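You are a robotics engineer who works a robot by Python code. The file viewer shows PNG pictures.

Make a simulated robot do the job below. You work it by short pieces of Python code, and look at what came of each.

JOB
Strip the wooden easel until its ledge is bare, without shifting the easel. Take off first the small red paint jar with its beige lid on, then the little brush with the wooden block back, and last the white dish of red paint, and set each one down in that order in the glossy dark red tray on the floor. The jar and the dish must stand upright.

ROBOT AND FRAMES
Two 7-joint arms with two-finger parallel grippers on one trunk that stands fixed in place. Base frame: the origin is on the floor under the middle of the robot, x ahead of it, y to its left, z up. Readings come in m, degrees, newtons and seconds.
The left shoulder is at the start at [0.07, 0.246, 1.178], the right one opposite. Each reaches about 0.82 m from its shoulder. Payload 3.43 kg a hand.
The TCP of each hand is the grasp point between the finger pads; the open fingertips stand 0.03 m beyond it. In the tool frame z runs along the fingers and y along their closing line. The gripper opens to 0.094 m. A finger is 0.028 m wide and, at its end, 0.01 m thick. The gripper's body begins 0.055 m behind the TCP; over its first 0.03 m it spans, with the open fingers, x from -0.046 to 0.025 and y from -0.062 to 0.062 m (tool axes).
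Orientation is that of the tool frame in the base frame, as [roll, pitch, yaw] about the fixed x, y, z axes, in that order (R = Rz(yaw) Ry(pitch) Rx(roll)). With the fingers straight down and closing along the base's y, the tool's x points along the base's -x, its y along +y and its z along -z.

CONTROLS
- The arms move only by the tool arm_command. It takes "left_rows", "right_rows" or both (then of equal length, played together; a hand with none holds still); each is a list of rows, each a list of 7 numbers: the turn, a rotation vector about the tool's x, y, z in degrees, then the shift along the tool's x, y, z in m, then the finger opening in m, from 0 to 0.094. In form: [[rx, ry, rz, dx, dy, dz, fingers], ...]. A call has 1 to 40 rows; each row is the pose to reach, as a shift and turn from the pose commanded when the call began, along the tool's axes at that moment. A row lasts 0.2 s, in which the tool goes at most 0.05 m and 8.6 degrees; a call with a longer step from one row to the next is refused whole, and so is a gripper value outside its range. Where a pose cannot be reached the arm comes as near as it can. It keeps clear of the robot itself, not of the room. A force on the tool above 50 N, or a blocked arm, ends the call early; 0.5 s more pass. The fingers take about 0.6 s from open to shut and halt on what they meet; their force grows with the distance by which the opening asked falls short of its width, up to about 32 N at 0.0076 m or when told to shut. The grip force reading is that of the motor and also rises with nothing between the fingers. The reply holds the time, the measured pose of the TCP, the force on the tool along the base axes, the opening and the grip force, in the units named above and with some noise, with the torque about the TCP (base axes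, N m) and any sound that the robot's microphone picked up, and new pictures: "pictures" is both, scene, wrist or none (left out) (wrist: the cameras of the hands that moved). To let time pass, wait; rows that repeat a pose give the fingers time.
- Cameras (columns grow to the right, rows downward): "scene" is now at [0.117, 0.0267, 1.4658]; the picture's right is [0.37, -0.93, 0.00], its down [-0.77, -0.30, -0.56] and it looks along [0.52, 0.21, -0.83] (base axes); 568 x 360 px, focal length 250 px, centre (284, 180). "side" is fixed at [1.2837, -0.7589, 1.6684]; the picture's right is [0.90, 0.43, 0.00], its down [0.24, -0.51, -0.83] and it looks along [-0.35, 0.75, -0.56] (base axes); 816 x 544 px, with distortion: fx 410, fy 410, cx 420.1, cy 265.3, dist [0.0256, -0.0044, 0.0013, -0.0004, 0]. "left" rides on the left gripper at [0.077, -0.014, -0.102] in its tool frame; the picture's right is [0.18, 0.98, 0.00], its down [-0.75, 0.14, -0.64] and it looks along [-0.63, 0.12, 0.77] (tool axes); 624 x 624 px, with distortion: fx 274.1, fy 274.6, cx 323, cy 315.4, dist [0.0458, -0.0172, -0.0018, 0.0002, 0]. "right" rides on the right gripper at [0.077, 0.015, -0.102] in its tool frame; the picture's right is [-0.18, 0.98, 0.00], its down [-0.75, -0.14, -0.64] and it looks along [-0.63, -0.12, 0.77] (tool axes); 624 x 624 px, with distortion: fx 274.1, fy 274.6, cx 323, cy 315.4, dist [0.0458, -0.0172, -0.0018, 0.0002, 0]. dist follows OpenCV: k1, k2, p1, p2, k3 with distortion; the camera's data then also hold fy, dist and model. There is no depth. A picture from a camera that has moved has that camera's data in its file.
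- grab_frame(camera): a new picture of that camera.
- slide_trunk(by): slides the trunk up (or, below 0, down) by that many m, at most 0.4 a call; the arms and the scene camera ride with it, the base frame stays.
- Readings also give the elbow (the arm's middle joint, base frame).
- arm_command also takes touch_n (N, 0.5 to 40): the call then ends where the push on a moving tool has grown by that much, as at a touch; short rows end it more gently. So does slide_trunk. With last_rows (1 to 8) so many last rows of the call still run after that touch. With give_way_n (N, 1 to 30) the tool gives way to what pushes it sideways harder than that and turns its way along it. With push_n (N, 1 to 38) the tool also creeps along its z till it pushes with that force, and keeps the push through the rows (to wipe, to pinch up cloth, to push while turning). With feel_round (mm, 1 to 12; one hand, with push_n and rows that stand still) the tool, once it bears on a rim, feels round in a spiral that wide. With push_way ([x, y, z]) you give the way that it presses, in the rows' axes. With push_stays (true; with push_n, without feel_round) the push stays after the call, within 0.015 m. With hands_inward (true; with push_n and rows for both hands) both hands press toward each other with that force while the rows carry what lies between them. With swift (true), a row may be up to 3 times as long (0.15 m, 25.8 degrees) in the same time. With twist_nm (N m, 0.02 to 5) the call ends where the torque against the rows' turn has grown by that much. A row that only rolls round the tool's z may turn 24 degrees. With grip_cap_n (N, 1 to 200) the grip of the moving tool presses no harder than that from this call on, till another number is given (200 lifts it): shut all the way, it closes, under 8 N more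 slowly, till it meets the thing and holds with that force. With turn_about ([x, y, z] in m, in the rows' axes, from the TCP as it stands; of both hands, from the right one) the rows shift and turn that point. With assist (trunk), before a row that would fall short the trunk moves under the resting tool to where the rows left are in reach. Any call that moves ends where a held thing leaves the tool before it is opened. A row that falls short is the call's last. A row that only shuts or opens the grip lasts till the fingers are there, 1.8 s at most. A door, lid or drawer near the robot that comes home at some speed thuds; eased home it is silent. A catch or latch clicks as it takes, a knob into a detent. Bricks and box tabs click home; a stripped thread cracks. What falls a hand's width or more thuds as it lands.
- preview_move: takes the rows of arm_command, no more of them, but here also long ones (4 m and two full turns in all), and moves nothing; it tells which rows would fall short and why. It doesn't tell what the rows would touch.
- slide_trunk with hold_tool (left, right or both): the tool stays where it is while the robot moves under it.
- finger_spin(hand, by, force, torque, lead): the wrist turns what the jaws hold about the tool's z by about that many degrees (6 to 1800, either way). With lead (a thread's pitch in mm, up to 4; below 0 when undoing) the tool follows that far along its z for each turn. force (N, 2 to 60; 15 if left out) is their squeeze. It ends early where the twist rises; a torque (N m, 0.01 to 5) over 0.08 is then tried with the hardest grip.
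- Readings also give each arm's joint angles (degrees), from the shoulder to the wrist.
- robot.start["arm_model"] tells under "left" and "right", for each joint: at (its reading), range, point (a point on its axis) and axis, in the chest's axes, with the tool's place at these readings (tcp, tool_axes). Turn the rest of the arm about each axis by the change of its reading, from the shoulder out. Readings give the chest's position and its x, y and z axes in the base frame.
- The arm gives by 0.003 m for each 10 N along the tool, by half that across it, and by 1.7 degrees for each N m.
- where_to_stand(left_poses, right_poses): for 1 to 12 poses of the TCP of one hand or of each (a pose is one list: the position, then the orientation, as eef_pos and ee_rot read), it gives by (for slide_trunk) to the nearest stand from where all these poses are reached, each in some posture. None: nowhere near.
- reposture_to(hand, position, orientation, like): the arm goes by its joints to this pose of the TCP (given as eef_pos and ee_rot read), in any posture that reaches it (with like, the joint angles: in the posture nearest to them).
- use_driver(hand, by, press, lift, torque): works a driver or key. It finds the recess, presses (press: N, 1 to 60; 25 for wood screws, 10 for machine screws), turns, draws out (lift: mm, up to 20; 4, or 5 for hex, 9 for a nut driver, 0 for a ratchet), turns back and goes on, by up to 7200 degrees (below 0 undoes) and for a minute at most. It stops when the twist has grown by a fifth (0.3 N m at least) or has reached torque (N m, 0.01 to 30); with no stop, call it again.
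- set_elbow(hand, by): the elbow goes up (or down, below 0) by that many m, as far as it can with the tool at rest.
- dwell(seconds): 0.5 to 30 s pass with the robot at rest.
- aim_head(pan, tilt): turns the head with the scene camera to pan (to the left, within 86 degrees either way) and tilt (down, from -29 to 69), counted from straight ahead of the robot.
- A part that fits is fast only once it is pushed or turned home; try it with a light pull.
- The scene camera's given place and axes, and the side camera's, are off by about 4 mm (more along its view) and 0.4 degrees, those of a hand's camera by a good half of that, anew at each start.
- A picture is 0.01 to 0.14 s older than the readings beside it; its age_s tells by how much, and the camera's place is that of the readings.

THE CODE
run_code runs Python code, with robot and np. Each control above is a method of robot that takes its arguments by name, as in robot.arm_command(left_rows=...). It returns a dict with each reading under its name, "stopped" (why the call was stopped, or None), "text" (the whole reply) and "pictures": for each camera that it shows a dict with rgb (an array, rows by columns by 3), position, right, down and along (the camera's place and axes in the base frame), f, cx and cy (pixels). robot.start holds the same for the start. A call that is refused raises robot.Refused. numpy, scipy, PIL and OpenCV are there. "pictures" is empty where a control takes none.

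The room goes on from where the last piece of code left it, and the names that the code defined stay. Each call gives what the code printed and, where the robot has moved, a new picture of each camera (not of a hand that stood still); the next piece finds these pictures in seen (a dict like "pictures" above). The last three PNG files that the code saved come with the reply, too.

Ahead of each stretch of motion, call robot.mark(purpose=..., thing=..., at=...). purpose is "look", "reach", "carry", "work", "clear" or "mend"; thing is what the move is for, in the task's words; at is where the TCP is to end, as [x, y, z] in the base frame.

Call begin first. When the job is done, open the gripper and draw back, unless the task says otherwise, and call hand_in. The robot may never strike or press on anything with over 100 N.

Request:
begin()

```text
The code runs in /workdir/runs/start0.
clock: 0.0
left_eef_pos: [0.3498, 0.6272, 1.2056]
left_ee_rot: [-180.0, 0.1, -180.0]
left_wrist_force: [-0.7, 0.1, 1.1]
left_moment: [-0.01, -0.03, 0.0]
left_finger_gap: 0.094
left_grasp_force: 0.1
left_joint angles: [152.2, 9.8, -65.7, 78.8, 51.2, -97.4, -38.0]
left_elbow: [0.2112, 0.3214, 1.4199]
right_eef_pos: [0.5479, -0.1646, 1.2064]
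right_ee_rot: [180.0, 0.0, -179.9]
right_wrist_force: [0.1, 0.9, -1.0]
right_moment: [0.05, 0.02, -0.02]
right_finger_gap: 0.0941
right_grasp_force: 0.1
right_joint angles: [152.4, 6.3, 21.5, 75.2, 14.2, -97.1, 48.7]
right_elbow: [0.2266, -0.264, 1.4205]
trunk travel left (down, up): [-0.758, 0.082]
chest position: [-0.0009, -0.0001, 1.1775]
chest axes: [[1.0, 0.0, -0.0001], [0.0, 1.0, -0.0001], [0.0001, 0.0001, 1.0]]
head pan, tilt: [21.6, 55.8]
at 0 s; pictures: scene, right, left, side
```

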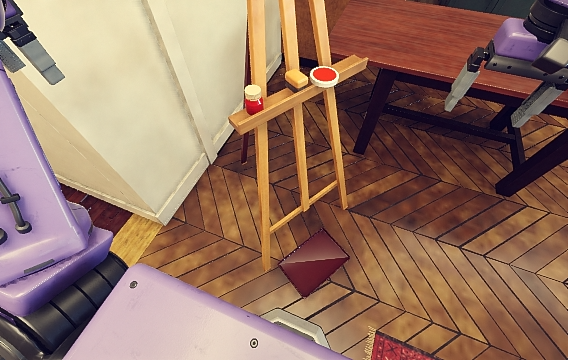

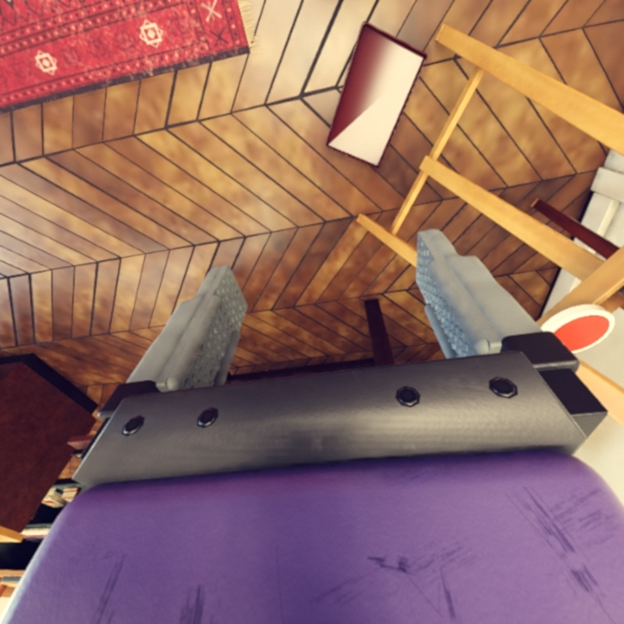

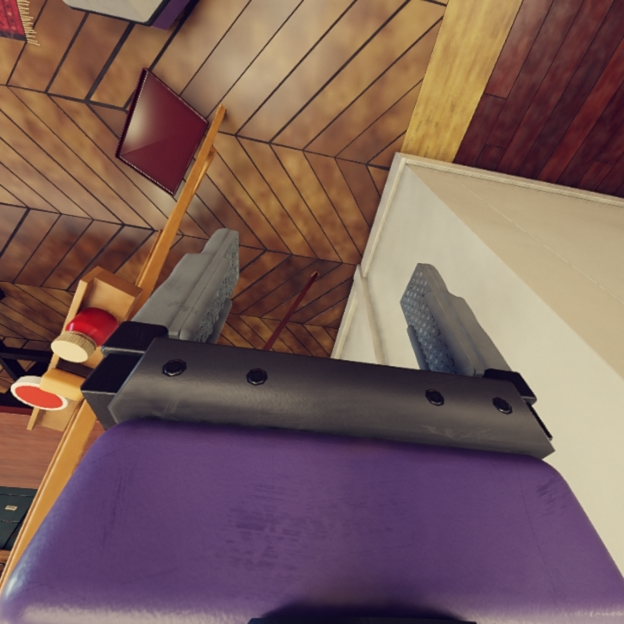

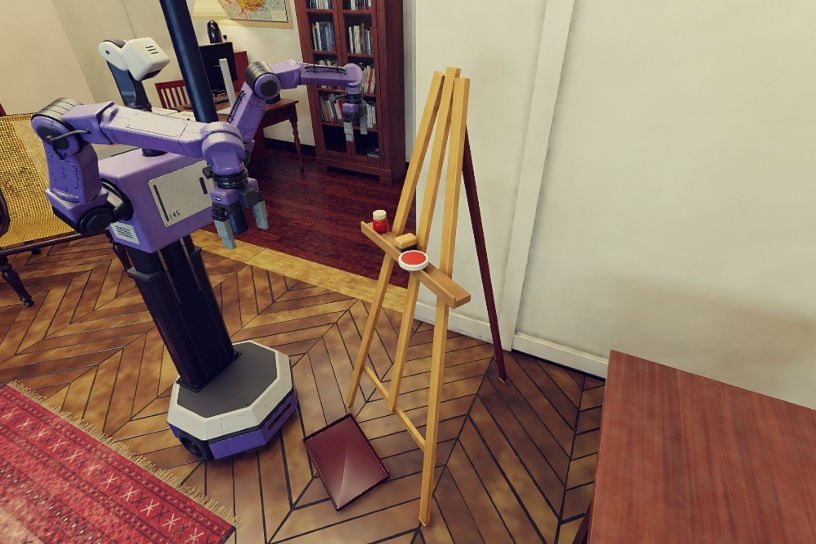

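```python
import cv2, json
from PIL import Image
S=robot.start
print(S.keys())
for k,v in S['pictures'].items():
    print(k,{a:b for a,b in v.items() if a!='rgb'})
print(S['arm_model'])
def crop(p,x0,y0,x1,y1,s,name):
    im=Image.fromarray(p['rgb'][y0:y1,x0:x1]).resize(((x1-x0)*s,(y1-y0)*s),Image.BICUBIC)
    im.save(name)
P0=S['pictures']
crop(P0['scene'],215,35,385,145,6,'a.png')
crop(P0['side'],345,190,485,320,7,'b.png')
crop(P0['left'],0,250,160,440,5,'c.png')
```

```text
dict_keys(['stopped', 'text', 'clock', 'left_eef_pos', 'left_ee_rot', 'left_wrist_force', 'left_moment', 'left_finger_gap', 'left_grasp_force', 'left_joint angles', 'left_elbow', 'right_eef_pos', 'right_ee_rot', 'right_wrist_force', 'right_moment', 'right_finger_gap', 'right_grasp_force', 'right_joint angles', 'right_elbow', 'trunk travel left (down, up)', 'chest position', 'chest axes', 'head pan, tilt', 'pictures', 'arm_model'])
scene {'position': array([0.117 , 0.0267, 1.4658]), 'right': array([ 3.679e-01, -9.298e-01,  1.000e-04]), 'down': array([-0.7695, -0.3045, -0.5614]), 'along': array([ 0.522 ,  0.2065, -0.8276]), 'f': 249.9, 'cx': 284.0, 'cy': 180.0, 'age_s': 0.048}
right {'position': array([ 0.4708, -0.1498,  1.3076]), 'right': array([1.840e-01, 9.829e-01, 1.000e-04]), 'down': array([ 0.7535, -0.141 ,  0.6422]), 'along': array([ 0.6313, -0.1182, -0.7665]), 'f': 274.1, 'cx': 323.0, 'cy': 315.4, 'fy': 274.6, 'dist': array([ 0.0458, -0.0172, -0.0018,  0.0002,  0.    ]), 'model': 'radial', 'age_s': 0.056}
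left {'position': array([0.2717, 0.6134, 1.3078]), 'right': array([-1.835e-01,  9.830e-01,  5.000e-04]), 'down': array([0.7532, 0.1403, 0.6427]), 'along': array([ 0.6317,  0.1183, -0.7661]), 'f': 274.1, 'cx': 323.0, 'cy': 315.4, 'fy': 274.6, 'dist': array([ 0.0458, -0.0172, -0.0018,  0.0002,  0.    ]), 'model': 'radial', 'age_s': 0.034}
side {'position': array([ 1.2837, -0.7589,  1.6684]), 'right': array([0.9047, 0.4261, 0.    ]), 'down': array([ 0.238 , -0.5055, -0.8294]), 'along': array([-0.3534,  0.7503, -0.5587]), 'f': 410.0, 'cx': 420.1, 'cy': 265.3, 'fy': 410.0, 'dist': array([ 0.0256, -0.0044,  0.0013, -0.0004,  0.    ]), 'model': 'radial', 'age_s': 0.053}
{'left': {'at': [152.18, 9.8, -65.65, 78.79, 51.2, -97.37, -38.0], 'range': [[-66.0, 170.0], [-23.0, 147.0], [-147.0, 147.0], [2.0, 144.0], [-164.0, 164.0], [-164.0, 164.0], [-172.0, 172.0]], 'point': [[0.0698, 0.1769, 0.0001], [0.0698, 0.2461, 0.0001], [0.1098, 0.2609, 0.0758], [0.2116, 0.322, 0.2427], [0.2636, 0.4196, 0.2535], [0.3491, 0.6274, 0.2185], [0.3491, 0.6274, 0.1635]], 'axis': [[0.0, -1.0, -0.0001], [-0.8845, -0.0001, 0.4666], [-0.4598, -0.1701, -0.8716], [-0.8385, 0.4062, 0.3631], [-0.3761, -0.9137, 0.1537], [0.5329, -0.6826, 0.5001], [-0.0001, -0.0002, 1.0]], 'slides': [False, False, False, False, False, False, False], 'tcp': [0.3491, 0.6274, 0.0285], 'tool_axes': [[-1.0, 0.0001, -0.0001], [0.0001, 1.0, 0.0002], [0.0001, 0.0002, -1.0]]}, 'right': {'at': [152.4, 6.33, 21.55, 75.17, 14.2, -97.14, 48.68], 'range': [[-66.0, 170.0], [-23.0, 147.0], [-147.0, 147.0], [2.0, 144.0], [-164.0, 164.0], [-164.0, 164.0], [-172.0, 172.0]], 'point': [[0.0698, -0.1772, 0.0001], [0.0698, -0.2464, 0.0], [0.1098, -0.256, 0.0766], [0.2282, -0.2676, 0.2434], [0.3348, -0.2388, 0.2549], [0.547, -0.1649, 0.2193], [0.547, -0.1649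, 0.1643]], 'axis': [[0.0, -1.0, -0.0001], [0.8862, 0.0001, -0.4633], [0.4604, -0.1104, 0.8808], [-0.278, 0.9244, 0.2612], [0.9328, 0.3247, -0.1563], [0.6512, -0.5711, -0.4998], [0.0007, 0.0001, -1.0]], 'slides': [False, False, False, False, False, False, False], 'tcp': [0.5471, -0.1649, 0.0293], 'tool_axes': [[-1.0, -0.0009, -0.0007], [-0.0009, 1.0, 0.0001], [0.0007, 0.0001, -1.0]]}}
at 0 s; pictures: a.png, b.png, c.png
```

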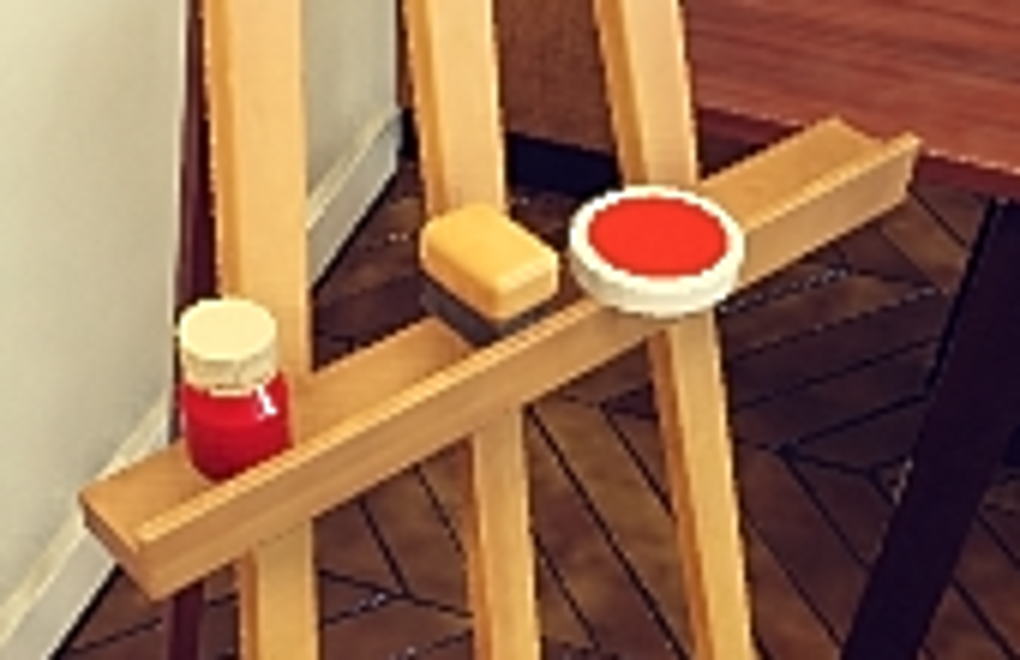

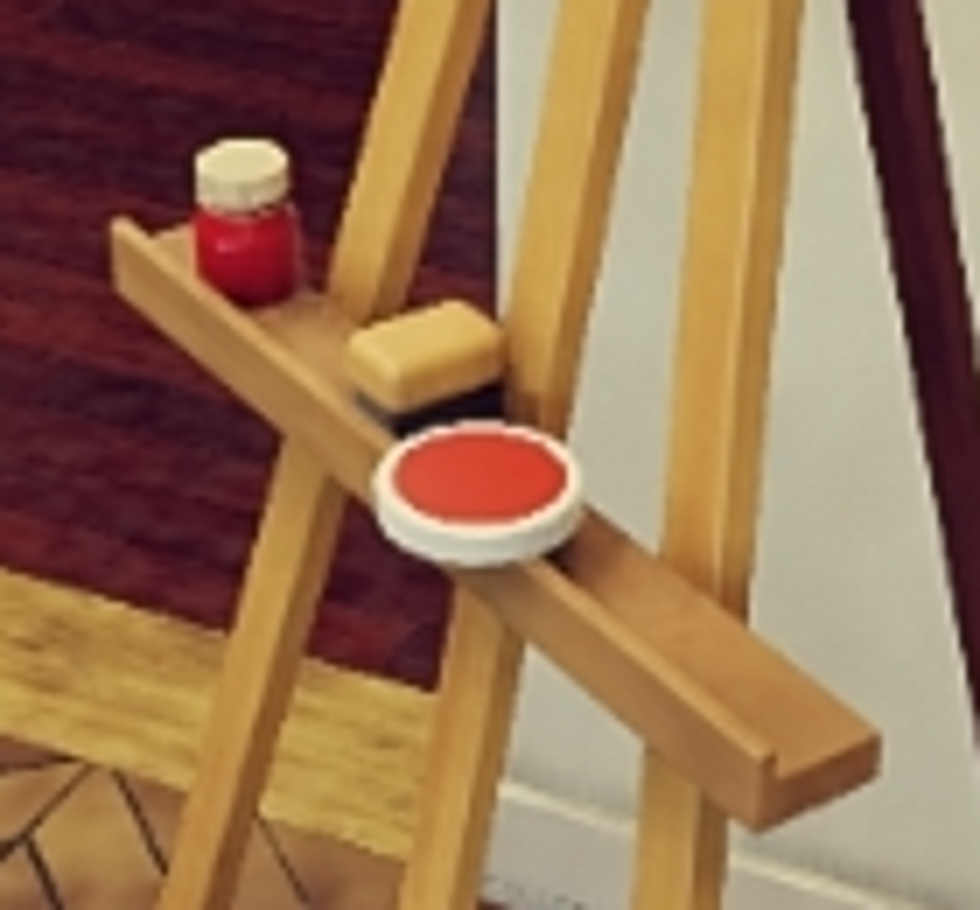

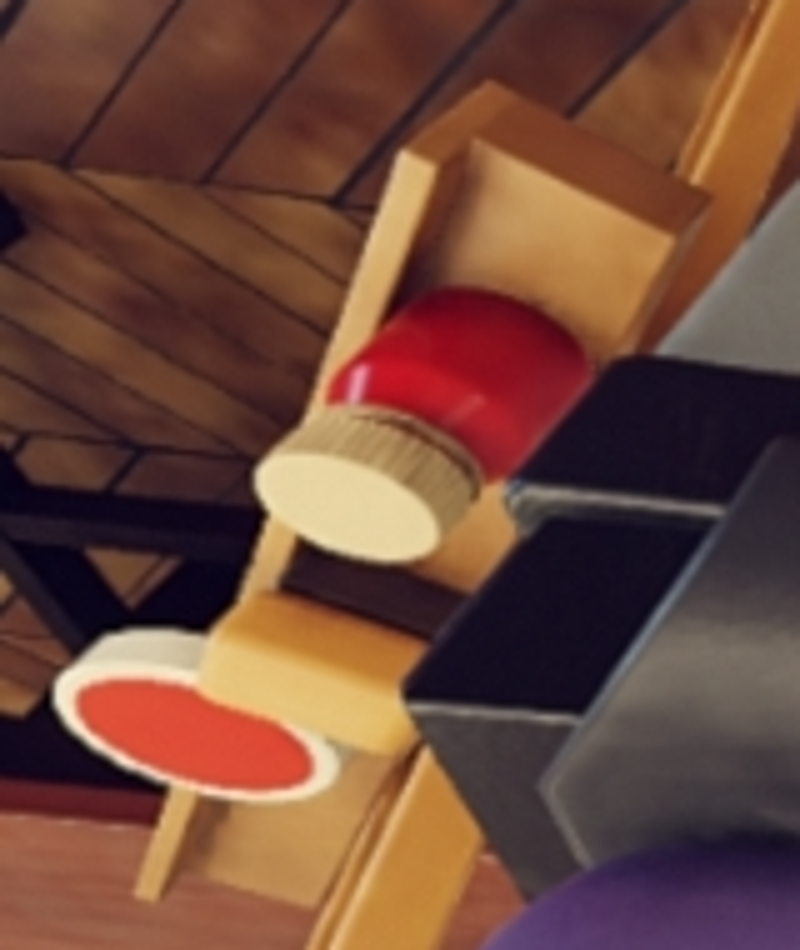

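```python
from scipy.spatial.transform import Rotation as Rot
from scipy.optimize import least_squares
np.set_printoptions(precision=4,suppress=True)
def Kd(p):
    K=np.array([[p['f'],0,p['cx']],[0,p.get('fy',p['f']),p['cy']],[0,0,1.]])
    return K,np.array(p.get('dist',np.zeros(5)),float)
def Rc(p): return np.array([p['right'],p['down'],p['along']]).T
def ray(p,uv):
    K,d=Kd(p)
    n=cv2.undistortPoints(np.array([[uv]],float),K,d)[0,0]
    v=Rc(p)@np.array([n[0],n[1],1]); return np.array(p['position']),v/np.linalg.norm(v)
def proj(p,X):
    K,d=Kd(p); X=np.atleast_2d(np.array(X,float))
    Y=(X-np.array(p['position']))@Rc(p)
    return cv2.projectPoints(Y,np.zeros(3),np.zeros(3),K,d)[0][:,0]
def tri(obs):
    A=np.zeros((3,3));b=np.zeros(3)
    for p,uv in obs:
        o,v=ray(p,uv);M=np.eye(3)-np.outer(v,v);A+=M;b+=M@o
    X=np.linalg.solve(A,b)
    return X,[np.round(proj(p,X)[0]-uv,1) for p,uv in obs]
def onz(p,uv,z):
    o,v=ray(p,uv);return o+v*(z-o[2])/v[2]
def cp(x0,y0,s): return lambda u,v:np.array([x0+(u+.5)/s-.5,y0+(v+.5)/s-.5])
a=cp(215,35,6);b=cp(345,190,7);c=cp(0,250,5)
sc,sd,lf,rt=P0['scene'],P0['side'],P0['left'],P0['right']
pts={'lid':[(sc,a(228,324)),(sd,b(242,158)),(lf,c(348,507))],
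'dish':[(sc,a(657,236)),(sd,b(479,477)),(lf,c(195,733))],
'brush':[(sc,a(488,245)),(sd,b(425,338))],
'lipL':[(sc,a(136,538)),(sd,b(120,220)),(lf,c(416,155))],
'lipR':[(sc,a(912,138)),(sd,b(768,758)),(lf,c(148,897))],
'backL':[(sc,a(80,492)),(lf,c(674,236))],
'backR':[(sc,a(836,119)),(sd,b(879,738))],
'botL':[(sc,a(155,600)),(sd,b(116,290)),(lf,c(492,80))],
'botR':[(sc,a(910,182)),(sd,b(757,832))],
}
for k,o in pts.items(): print(k,*tri(o))
crop(sc,255,190,365,310,8,'a.png')
crop(sd,290,350,450,535,5,'b.png')
crop(rt,300,0,624,400,3,'c.png')
```

```text
lid [0.6243 0.3184 1.0422] [array([0.1, 2.1]), array([ 0.4, -0.5]), array([-1. ,  2.5])]
dish [0.824  0.1702 1.0007] [array([0.3, 1.9]), array([ 0.4, -0.8]), array([-0.2,  1.7])]
brush [0.7628 0.2417 1.0179] [array([0.6, 1.3]), array([ 0.6, -1.1])]
lipL [0.541  0.3304 0.9844] [array([0.5, 1.4]), array([ 0.1, -0.6]), array([0.8, 1.7])]
lipR [0.9994 0.0658 0.9827] [array([0.4, 1.7]), array([ 0.9, -1.2]), array([-0.3,  0.8])]
backL [0.5702 0.3805 0.9714] [array([-0.3,  1.2]), array([-0.5,  2.3])]
backR [1.029  0.1132 0.9698] [array([0.6, 1.3]), array([ 1. , -1.5])]
botL [0.5397 0.3264 0.946 ] [array([0.4, 1.7]), array([ 0.6, -0.7]), array([-0.4,  1.2])]
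botR [1.0012 0.058  0.9555] [array([0.9, 1.9]), array([ 1.5, -2.1])]
at 0 s; pictures: a.png, b.png, c.png
```

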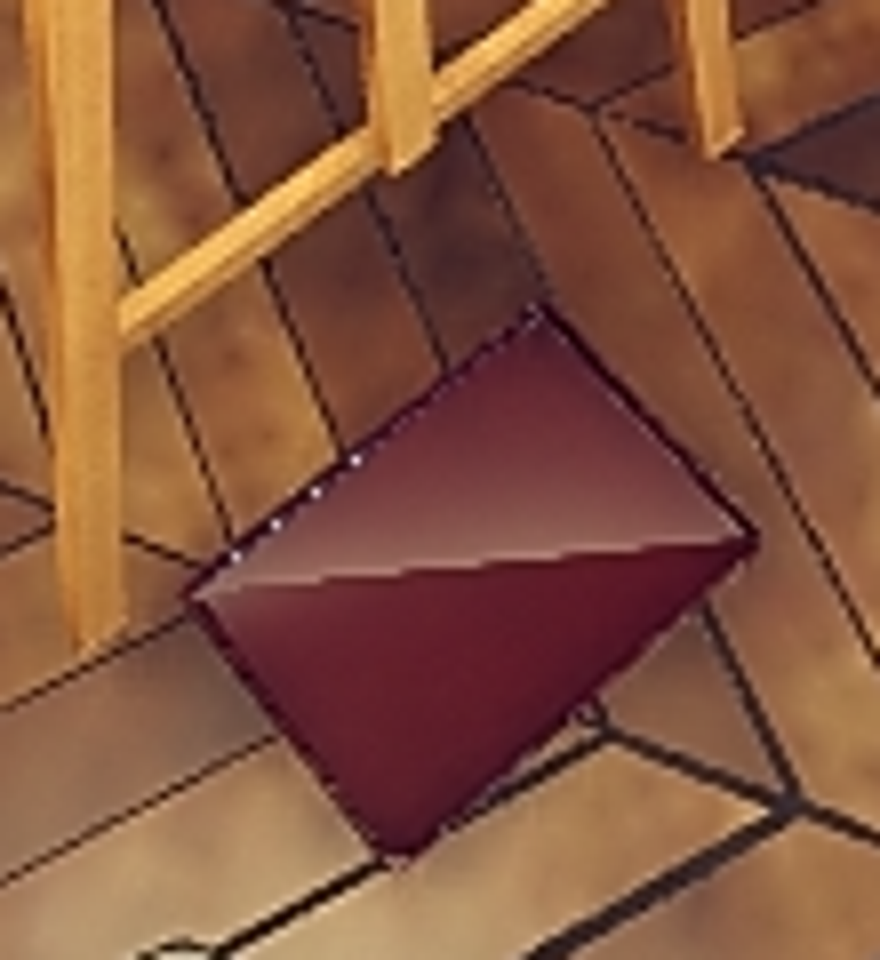

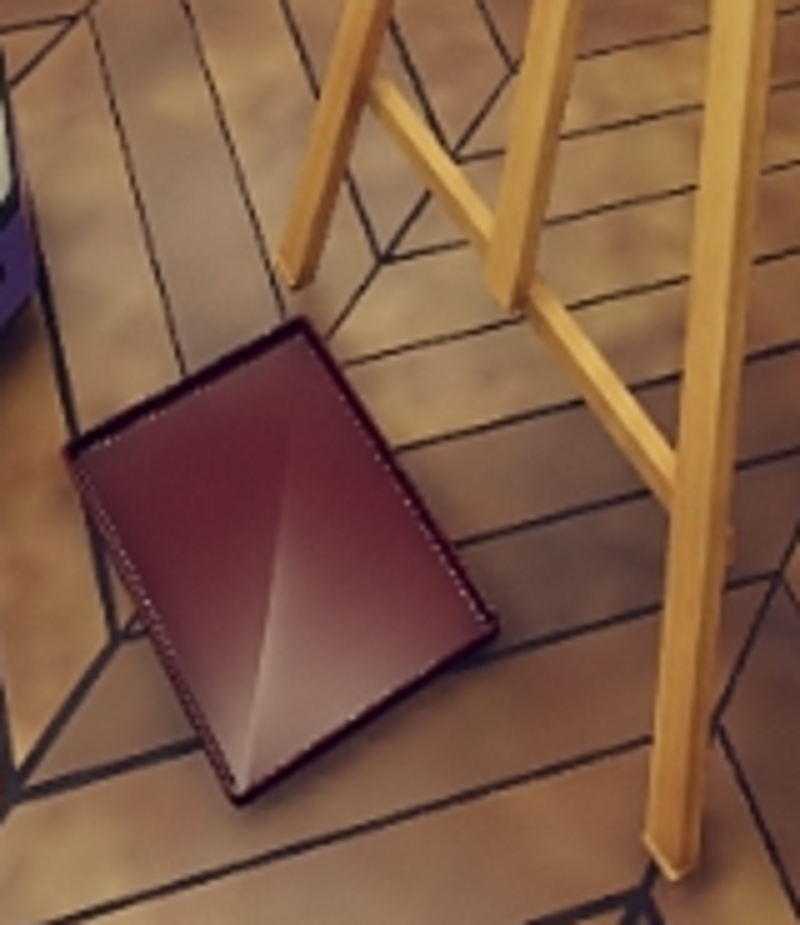

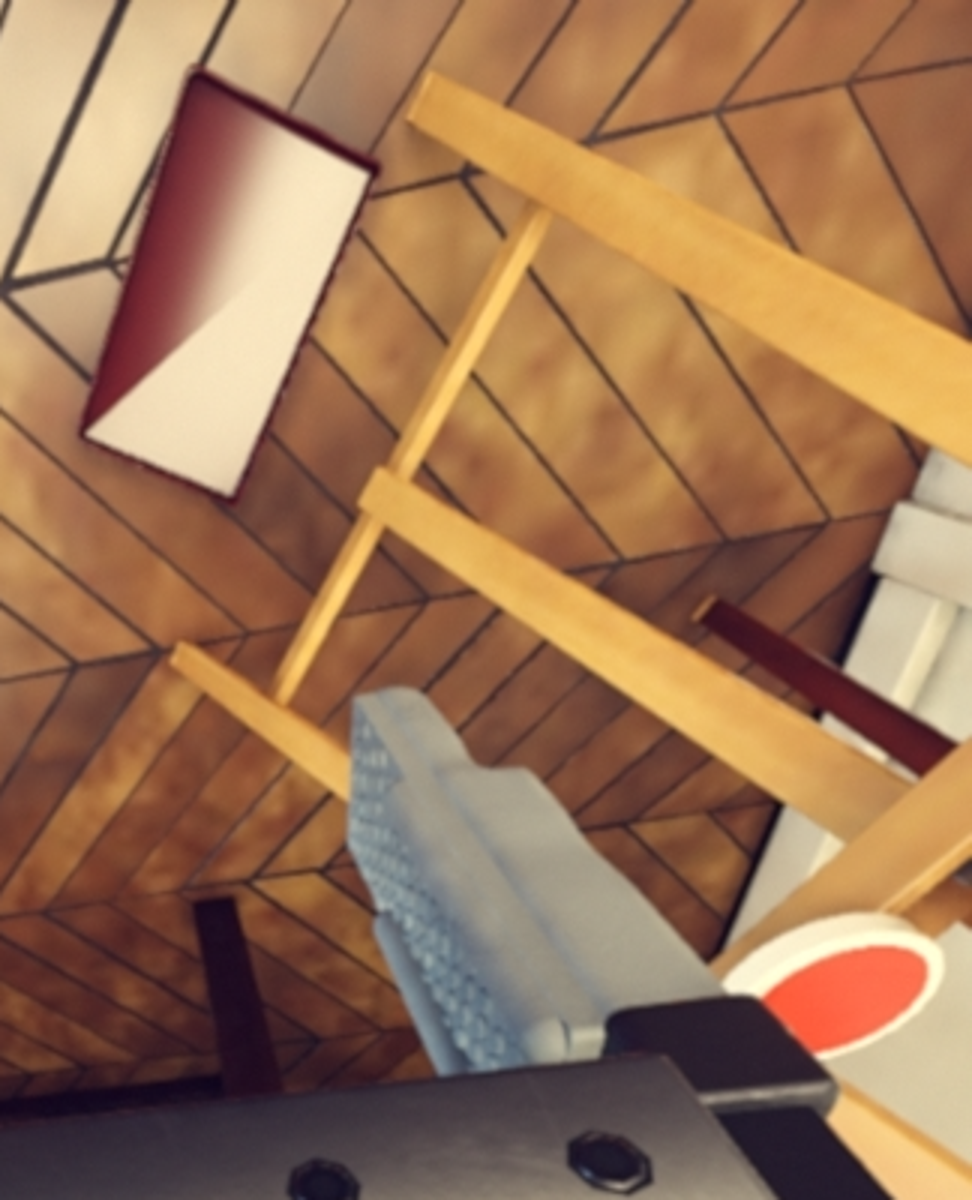

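```python
a2=cp(255,190,8);b2=cp(290,350,5);r2=cp(300,0,3)
pts.update({
'tA':[(sc,a2(183,598)),(sd,b2(301,316)),(rt,r2(379,166)),(lf,np.array([209.5,121]))],
'tB':[(sc,a2(541,303)),(sd,b2(498,626)),(rt,r2(235,502)),(lf,np.array([174.5,195.5]))],
'tC':[(sc,a2(760,541)),(sd,b2(238,802)),(rt,r2(80,434)),(lf,np.array([116,156]))],
'tD':[(sc,a2(402,869)),(sd,b2(64,448)),(rt,r2(194,65)),(lf,np.array([144.5,68]))],
'mastbot':[(sc,a2(392,174)),(rt,r2(380,466))],
'footL':[(sc,a2(80,650)),(rt,r2(430,71)),(sd,b2(277,262))],
'footR':[(sc,a2(742,138)),(rt,r2(170,660)),(sd,b2(670,880))],
})
for k,o in pts.items(): print(k,*tri(o))
crop(lf,100,50,250,220,6,'a.png')
crop(sd,380,55,510,235,5,'b.png')
crop(rt,520,280,624,380,8,'c.png')
```

```text
lid [0.6243 0.3184 1.0422] [array([0.1, 2.1]), array([ 0.4, -0.5]), array([-1. ,  2.5])]
dish [0.824  0.1702 1.0007] [array([0.3, 1.9]), array([ 0.4, -0.8]), array([-0.2,  1.7])]
brush [0.7628 0.2417 1.0179] [array([0.6, 1.3]), array([ 0.6, -1.1])]
lipL [0.541  0.3304 0.9844] [array([0.5, 1.4]), array([ 0.1, -0.6]), array([0.8, 1.7])]
lipR [0.9994 0.0658 0.9827] [array([0.4, 1.7]), array([ 0.9, -1.2]), array([-0.3,  0.8])]
backL [0.5702 0.3805 0.9714] [array([-0.3,  1.2]), array([-0.5,  2.3])]
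backR [1.029  0.1132 0.9698] [array([0.6, 1.3]), array([ 1. , -1.5])]
botL [0.5397 0.3264 0.946 ] [array([0.4, 1.7]), array([ 0.6, -0.7]), array([-0.4,  1.2])]
botR [1.0012 0.058  0.9555] [array([0.9, 1.9]), array([ 1.5, -2.1])]
tA [0.4732 0.2063 0.0127] [array([0.2, 1. ]), array([ 1.7, -0. ]), array([ 1.1, -2. ]), array([-1.2,  0.3])]
tB [0.7815 0.0305 0.011 ] [array([0.6, 1.6]), array([ 2.1, -0.8]), array([ 0.8, -0.6]), array([-1. ,  0.4])]
tC [ 0.6649 -0.1716  0.0112] [array([1. , 1.4]), array([ 1.9, -1.3]), array([0.2, 0.4]), array([-0.1, -0.1])]
tD [0.3612 0.0037 0.0192] [array([0.2, 1.3]), array([ 2. , -0.6]), array([-0.2, -0.1]), array([-1. , -0.2])]
mastbot [0.7178 0.1506 0.2734] [array([0.4, 0.6]), array([0.9, 0.6])]
footL [0.413  0.2547 0.0093] [array([1.1, 1.6]), array([0.4, 0.1]), array([ 1.6, -1.1])]
footR [ 0.9856 -0.0824  0.0111] [array([1. , 0.9]), array([ 0.6, -0.2]), array([ 1.4, -1.1])]
at 0 s; pictures: a.png, b.png, c.png
```

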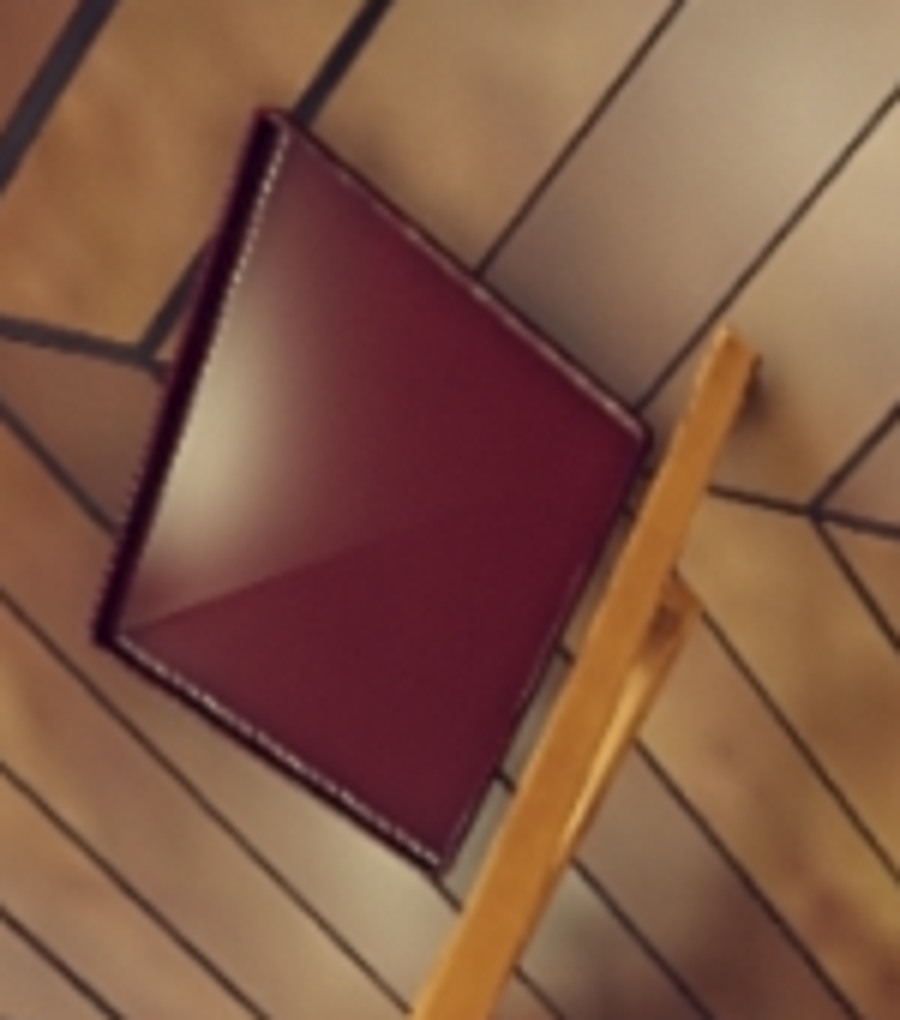

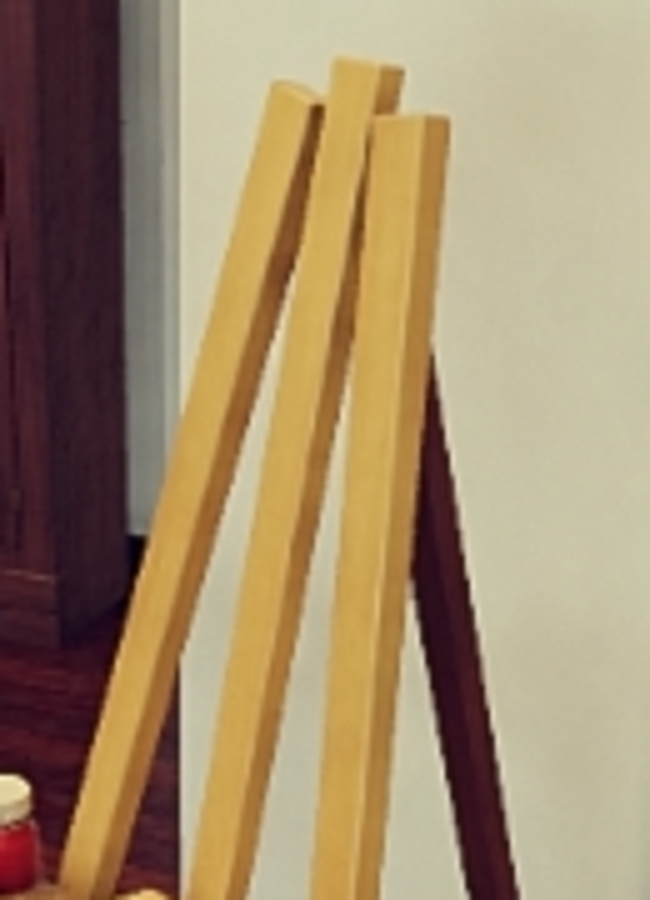

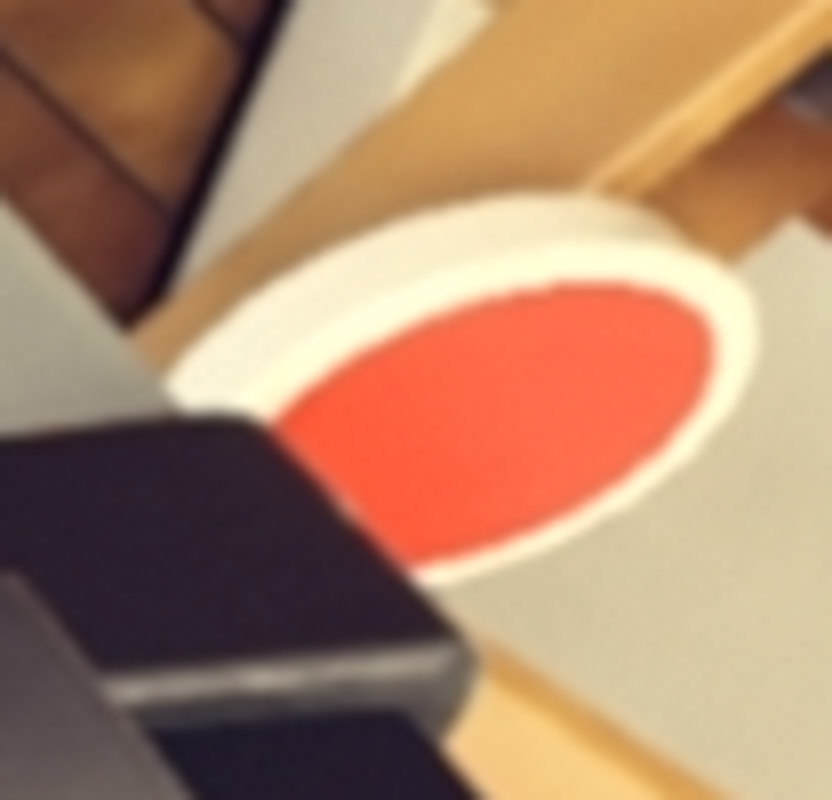

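```python
def avg(cam,n=8):
    fr=[robot.grab_frame(camera=cam) for _ in range(n)]
    ps=[f['pictures'][cam] for f in fr]
    p=dict(ps[0]); p['rgb']=np.mean([q['rgb'].astype(float) for q in ps],0).round().astype(np.uint8)
    for k in ['position','right','down','along']: p[k]=np.mean([q[k] for q in ps],0)
    U,_,Vt=np.linalg.svd(Rc(p));R=U@Vt;p['right'],p['down'],p['along']=R.T
    return p,fr
A0={}
for cam in ['scene','side','left','right']:
    A0[cam],fr=avg(cam)
    print(cam,A0[cam]['position'],np.std([f['pictures'][cam]['position'] for f in fr],0))
print(fr[-1].keys()); print(fr[-1]['text'])
AM=S['arm_model']['left']
def fk(q,chest=np.array([0,0,1.1775]),M=AM):
    T=np.eye(4);pp=[]
    for i in range(7):
        p=np.array(M['point'][i]);ax=np.array(M['axis'][i]);ax=ax/np.linalg.norm(ax)
        pp.append(T[:3,:3]@p+T[:3,3]+chest)
        R=Rot.from_rotvec(ax*np.radians(q[i]-M['at'][i])).as_matrix()
        Ti=np.eye(4);Ti[:3,:3]=R;Ti[:3,3]=p-R@p;T=T@Ti
    return T[:3,:3]@np.array(M['tcp'])+T[:3,3]+chest,T[:3,:3]@np.array(M['tool_axes']).T,np.array(pp)
for e in [2,5,10,15,20,25,30,40,60]:
    q=list(AM['at']);q[3]=e
    p,R,pp=fk(q);print(e,np.linalg.norm(pp[5]-pp[1]))
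crop(A0['scene'],275,55,350,100,14,'a.png')
crop(A0['side'],385,222,440,280,16,'b.png')
crop(A0['left'],0,355,100,420,10,'c.png')
```

```text
scene [0.117  0.0267 1.4658] [0. 0. 0.]
side [ 1.2837 -0.7589  1.6684] [0. 0. 0.]
left [0.2717 0.6134 1.3078] [0. 0. 0.]
right [ 0.4708 -0.1498  1.3076] [0. 0. 0.]
dict_keys(['stopped', 'text', 'taken', 'pictures'])
taken
2 0.6249860608498898
5 0.6260413017030013
10 0.626851227854142
15 0.6264739853315263
20 0.6249103032386394
25 0.6221632040165346
30 0.6182379986562225
40 0.6068859025384382
60 0.5705294877732147
at 0 s; pictures: a.png, b.png, c.png
```

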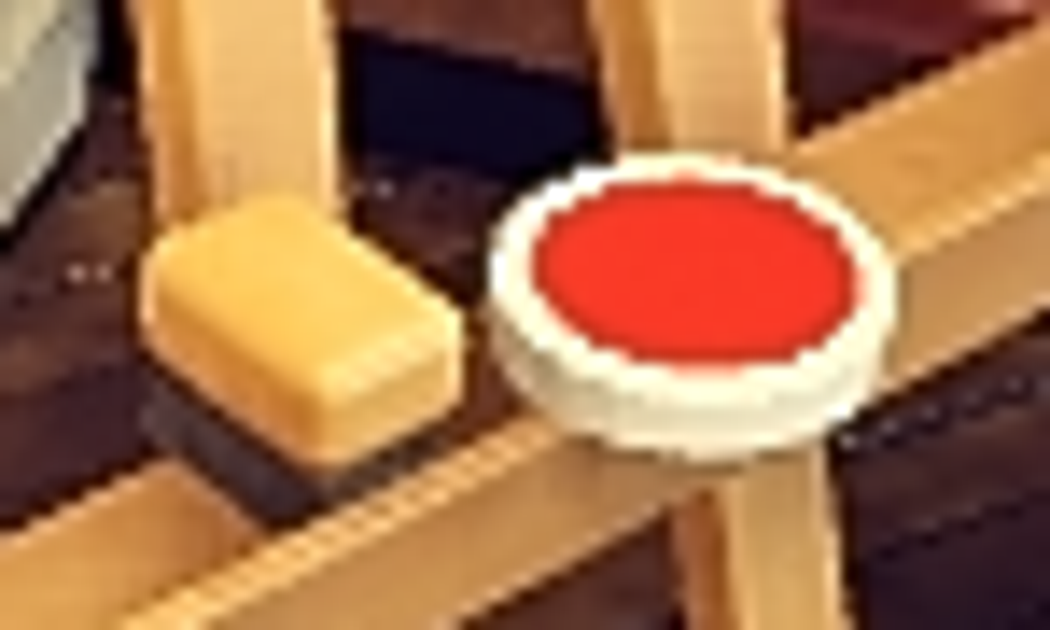

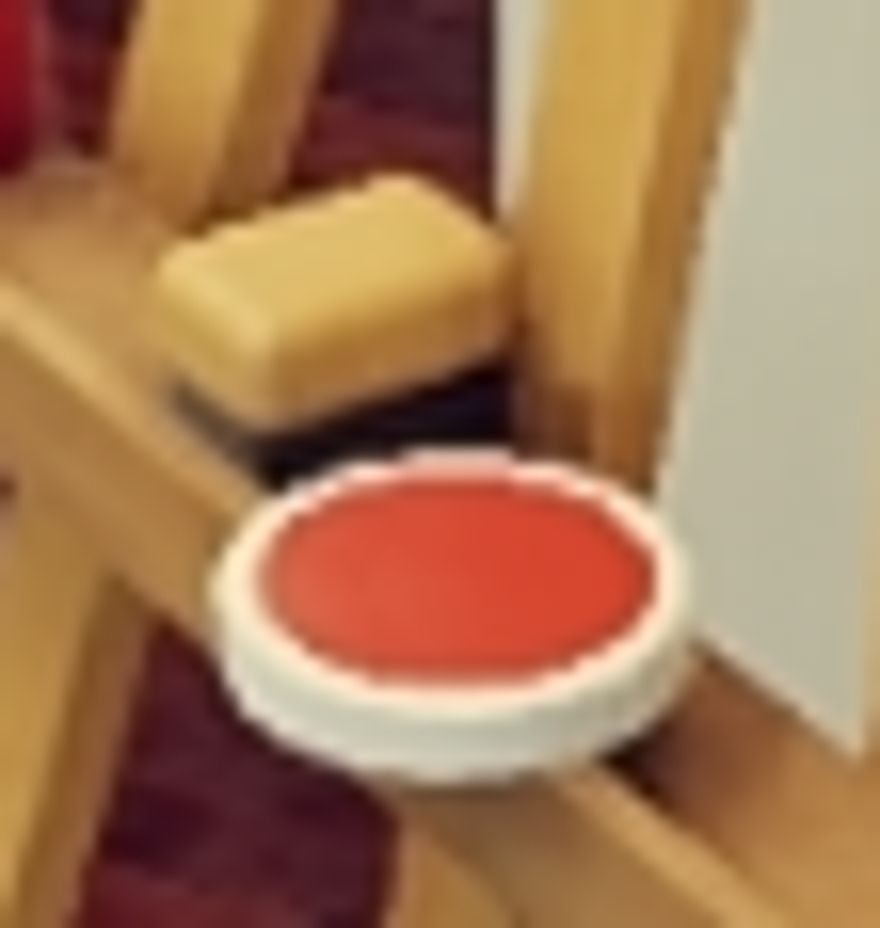

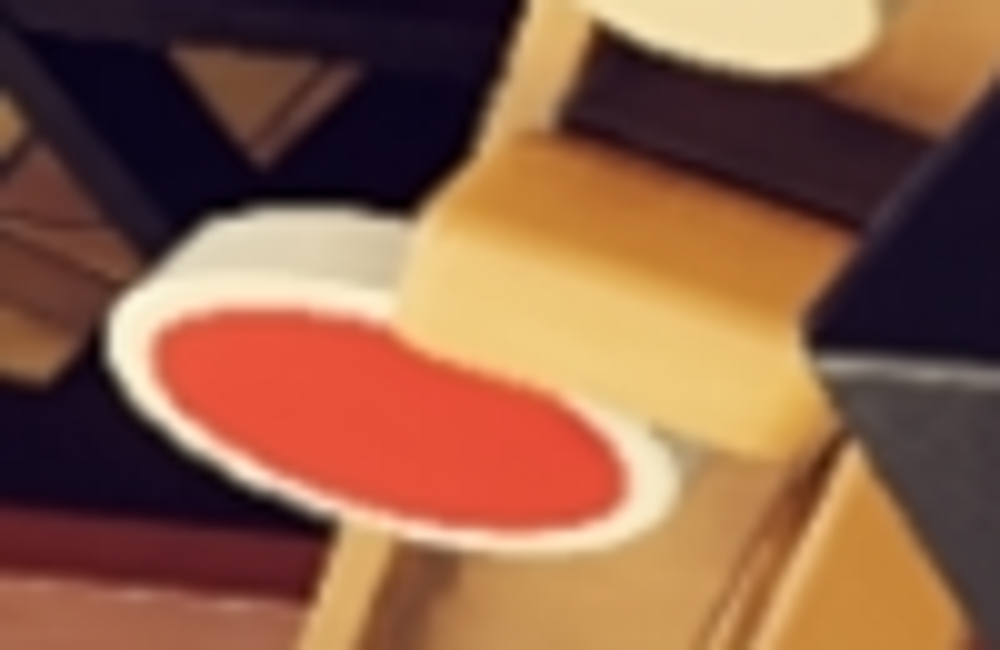

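```python
def rect(p,x0,x1,y0,y1,res,z=0):
    xs=np.arange(x0,x1,res);ys=np.arange(y0,y1,res)
    X,Y=np.meshgrid(xs,ys);P=np.stack([X.ravel(),Y.ravel(),np.full(X.size,z)],1)
    C=(P-p['position'])@Rc(p);K,d=Kd(p)
    x=C[:,0]/C[:,2];y=C[:,1]/C[:,2];r2=x*x+y*y
    f=1+d[0]*r2+d[1]*r2**2
    u=K[0,0]*(x*f+2*d[2]*x*y+d[3]*(r2+2*x*x))+K[0,2];v=K[1,1]*(y*f+d[2]*(r2+2*y*y)+2*d[3]*x*y)+K[1,2]
    bad=(C[:,2]<0.02)|(r2>3.2);u[bad]=-10
    return cv2.remap(p['rgb'],u.reshape(X.shape).astype(np.float32),v.reshape(X.shape).astype(np.float32),cv2.INTER_CUBIC)
box=(0.0,1.4,-0.8,0.8);res=0.003
Rr={k:rect(A0[k],*box,res) for k in A0}
def hp(im):
    g=cv2.cvtColor(im,cv2.COLOR_RGB2GRAY).astype(np.float32);g=np.log(g+20)
    return cv2.GaussianBlur(g,(0,0),1.5)-cv2.GaussianBlur(g,(0,0),6)
H={k:hp(v) for k,v in Rr.items()}
import itertools
FM=[]
w=20;m=9
for k1,k2 in itertools.combinations(A0,2):
    n=0
    for i in range(w+m,H[k1].shape[0]-w-m,20):
        for j in range(w+m,H[k1].shape[1]-w-m,20):
            if (Rr[k1][i-w:i+w+1,j-w:j+w+1].sum(2)==0).any() or (Rr[k2][i-w-m:i+w+m+1,j-w-m:j+w+m+1].sum(2)==0).any(): continue
            t=H[k1][i-w:i+w+1,j-w:j+w+1]
            gx,gy=np.gradient(t);ev=np.linalg.eigvalsh(np.cov(gx.ravel(),gy.ravel()))
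            if ev[0]<0.2*ev[1]: continue
            r=cv2.matchTemplate(H[k2][i-w-m:i+w+m+1,j-w-m:j+w+m+1],t,cv2.TM_CCOEFF_NORMED)
            y,x=np.unravel_index(r.argmax(),r.shape)
            if r[y,x]<0.85 or min(x,y)==0 or max(x,y)==2*m: continue
            dx=0.5*(r[y,x-1]-r[y,x+1])/(r[y,x-1]-2*r[y,x]+r[y,x+1]);dy=0.5*(r[y-1,x]-r[y+1,x])/(r[y-1,x]-2*r[y,x]+r[y+1,x])
            X1=[box[0]+j*res,box[2]+i*res,0];X2=[X1[0]+(x+dx-m)*res,X1[1]+(y+dy-m)*res,0]
            FM.append((k1,proj(A0[k1],X1)[0],k2,proj(A0[k2],X2)[0]));n+=1
    print(k1,k2,n)
names=list(A0)
def adj(p,x):
    q=dict(p);R=Rot.from_rotvec(x[3:]).as_matrix()@Rc(p);q['right'],q['down'],q['along']=R.T;q['position']=p['position']+x[:3];return q
nm={id(sc):'scene',id(sd):'side',id(lf):'left',id(rt):'right'}
def resid(x):
    C={k:adj(A0[k],x[6*i:6*i+6]) for i,k in enumerate(names)};r=[]
    for i,k in enumerate(names):
        s=1 if i<2 else .6
        r+=list(x[6*i:6*i+3]/(0.003*s))+list(x[6*i+3:6*i+6]/np.radians(.3*s))
    for k1,u1,k2,u2 in FM: r+=list((onz(C[k1],u1,0)-onz(C[k2],u2,0))[:2]/0.001)
    for k in ['lid','dish','lipL','lipR','backL','backR','botL']:
        o=[(C[nm[id(p)]],uv) for p,uv in pts[k]];X,_=tri(o)
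        for p,uv in o: r+=list((proj(p,X)[0]-uv)/(0.25 if k in('lid','dish') else .5))
    return np.array(r)
sol=least_squares(resid,np.zeros(24),loss='soft_l1',x_scale=0.003)
print(np.std(sol.fun[24:]))
C0={k:adj(A0[k],sol.x[6*i:6*i+6]) for i,k in enumerate(names)}
X0={k:sol.x[6*i:6*i+6] for i,k in enumerate(names)}
for k in names: print(k,X0[k][:3],np.degrees(X0[k][3:]))
W={}
for k,o in pts.items():
    W[k],e=tri([(C0[nm[id(p)]],uv) for p,uv in o]);print(k,W[k],e)
```

```text
scene side 17
scene left 35
scene right 62
side left 18
side right 10
left right 31
1.4354108216056487
scene [ 0.0002 -0.     -0.0018] [-0.5243  0.2525 -0.0603]
side [-0.0014  0.0004  0.0014] [ 0.0113 -0.2087  0.0573]
left [0.0001 0.0004 0.0018] [-0.216   0.0594 -0.0456]
right [ 0.0003 -0.0005 -0.0038] [-0.1288  0.1262  0.1244]
lid [0.6245 0.3151 1.0405] [array([-0.2,  0.1]), array([0.1, 0.1]), array([-0.6,  0.3])]
dish [0.8239 0.167  0.9997] [array([ 0.1, -0. ]), array([-0.1, -0.1]), array([ 0.3, -0. ])]
brush [0.7617 0.2391 1.0147] [array([-0., -0.]), array([-0.,  0.])]
lipL [0.5412 0.3267 0.9824] [array([ 0.1, -0.4]), array([-0.4,  0. ]), array([ 1.1, -0. ])]
lipR [0.999  0.0627 0.9821] [array([ 0.2, -0.2]), array([ 0.2, -0.3]), array([ 0.3, -0.7])]
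backL [0.5718 0.3758 0.9661] [array([-0.,  0.]), array([-0.,  0.])]
backR [1.0277 0.1107 0.9669] [array([0. , 0.1]), array([ 0.1, -0.1])]
botL [0.5399 0.3226 0.9439] [array([ 0.1, -0. ]), array([ 0.1, -0.1]), array([-0.2, -0.3])]
botR [1.     0.0555 0.9528] [array([0.3, 0.7]), array([ 0.6, -0.8])]
tA [0.4716 0.2003 0.0096] [array([-0.7, -0.3]), array([0.1, 0.8]), array([ 0.5, -1.2]), array([-1.1,  0.1])]
tB [0.78   0.0246 0.009 ] [array([-0.4,  0.3]), array([0.3, 0.2]), array([0.2, 0.1]), array([-0.7,  0. ])]
tC [ 0.6633 -0.1775  0.0103] [array([-0.1, -0. ]), array([-0.2, -0.4]), array([-0.4,  0.9]), array([ 0.3, -0.4])]
tD [ 0.3595 -0.0024  0.0173] [array([-0.8, -0.2]), array([0.1, 0. ]), array([-0.8,  0.5]), array([-0.7, -0.2])]
mastbot [0.7099 0.1413 0.2799] [array([-0.1, -0.1]), array([-0.2, -0.1])]
footL [0.4108 0.2495 0.004 ] [array([0. , 0.4]), array([-0.2,  0.9]), array([ 0.1, -0.3])]
footR [ 0.9841 -0.0873  0.0062] [array([-0.2, -0.1]), array([0. , 0.2]), array([-0.5,  0.3])]
at 0 s; pictures: none, as the robot has not moved
```

```python
O=np.array([W['lipL'][0],W['lipL'][1],0]);U=W['lipR']-W['lipL'];U[2]=0;print(np.linalg.norm(U));U/=np.linalg.norm(U);N=np.array([-U[1],U[0],0]);Z=np.array([0,0,1.])
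E=np.array([U,N,Z]).T
toE=lambda X:(np.array(X)-O)@E
frE=lambda x:O+np.array(x)@E.T
print(np.degrees(np.arctan2(N[1],N[0])))
for k in W: print(k,toE(W[k]))
def circ(c,r,n=48):
    t=np.linspace(0,2*np.pi,n);return np.array(c)+r*np.stack([np.cos(t),np.sin(t),0*t],1)
def boxl(c,R,h):
    L=[]
    for ax in range(3):
        for s1 in(-1,1):
            for s2 in(-1,1):
                v=np.zeros((6,3));v[:,ax]=np.linspace(-1,1,6);v[:,(ax+1)%3]=s1;v[:,(ax+2)%3]=s2
                L.append(np.array(c)+(v*h)@R.T)
    return L
def over(p,x0,y0,x1,y1,s,lines,name,col=(0,255,255)):
    im=np.array(Image.fromarray(p['rgb'][y0:y1,x0:x1]).resize(((x1-x0)*s,(y1-y0)*s),Image.BICUBIC))
    for L in lines:
        L=np.array(L)
        if (((L-p['position'])@p['along'])<0.01).any(): continue
        uv=(proj(p,L)-[x0,y0]+.5)*s-.5
        if np.abs(uv).max()>1e5: continue
        cv2.polylines(im,[(uv*16).astype(np.int32)],False,col,1,cv2.LINE_AA,4)
    Image.fromarray(im).save(name)
J=W['lid'].copy();D=W['dish'].copy();B=W['brush'].copy()
lines=[circ(J,.022),circ(J-Z*.016,.022),circ([*J[:2],0.970],.025),circ([*J[:2],1.012],.025),circ(D,.0375),circ(D-Z*.001,.045),circ([*D[:2],.9825],.045)]
lines+=boxl(B-Z*.011,E,[.02,.03,.011])
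lines+=boxl(frE([.264,0,.964]),E,[.264,.004,.018])+boxl(frE([.264,.027,.957]),E,[.264,.031,.01])
over(C0['scene'],215,35,385,145,7,lines,'a.png');over(C0['side'],345,190,485,320,8,lines,'b.png');over(C0['left'],0,250,160,440,6,lines,'c.png')
```

```text
0.5284419857963271
60.03591903388408
lid [0.0779 0.0316 1.0405]
dish [0.3246 0.0029 0.9997]
brush [0.2347 0.0343 1.0147]
lipL [0.     0.     0.9824]
lipR [ 0.5284 -0.      0.9821]
backL [0.0019 0.0578 0.9661]
backR [0.5294 0.0559 0.9669]
botL [ 0.0009 -0.0042  0.9439]
botR [ 0.5329 -0.0058  0.9528]
tA [ 0.0028 -0.1442  0.0096]
tB [ 0.3577 -0.1424  0.009 ]
tC [ 0.3576 -0.3758  0.0103]
tD [ 0.007  -0.3758  0.0173]
mastbot [ 0.2387 -0.0764  0.2799]
footL [-0.0744 -0.132   0.004 ]
footR [ 0.5905 -0.1374  0.0062]
at 0 s; pictures: a.png, b.png, c.png
```

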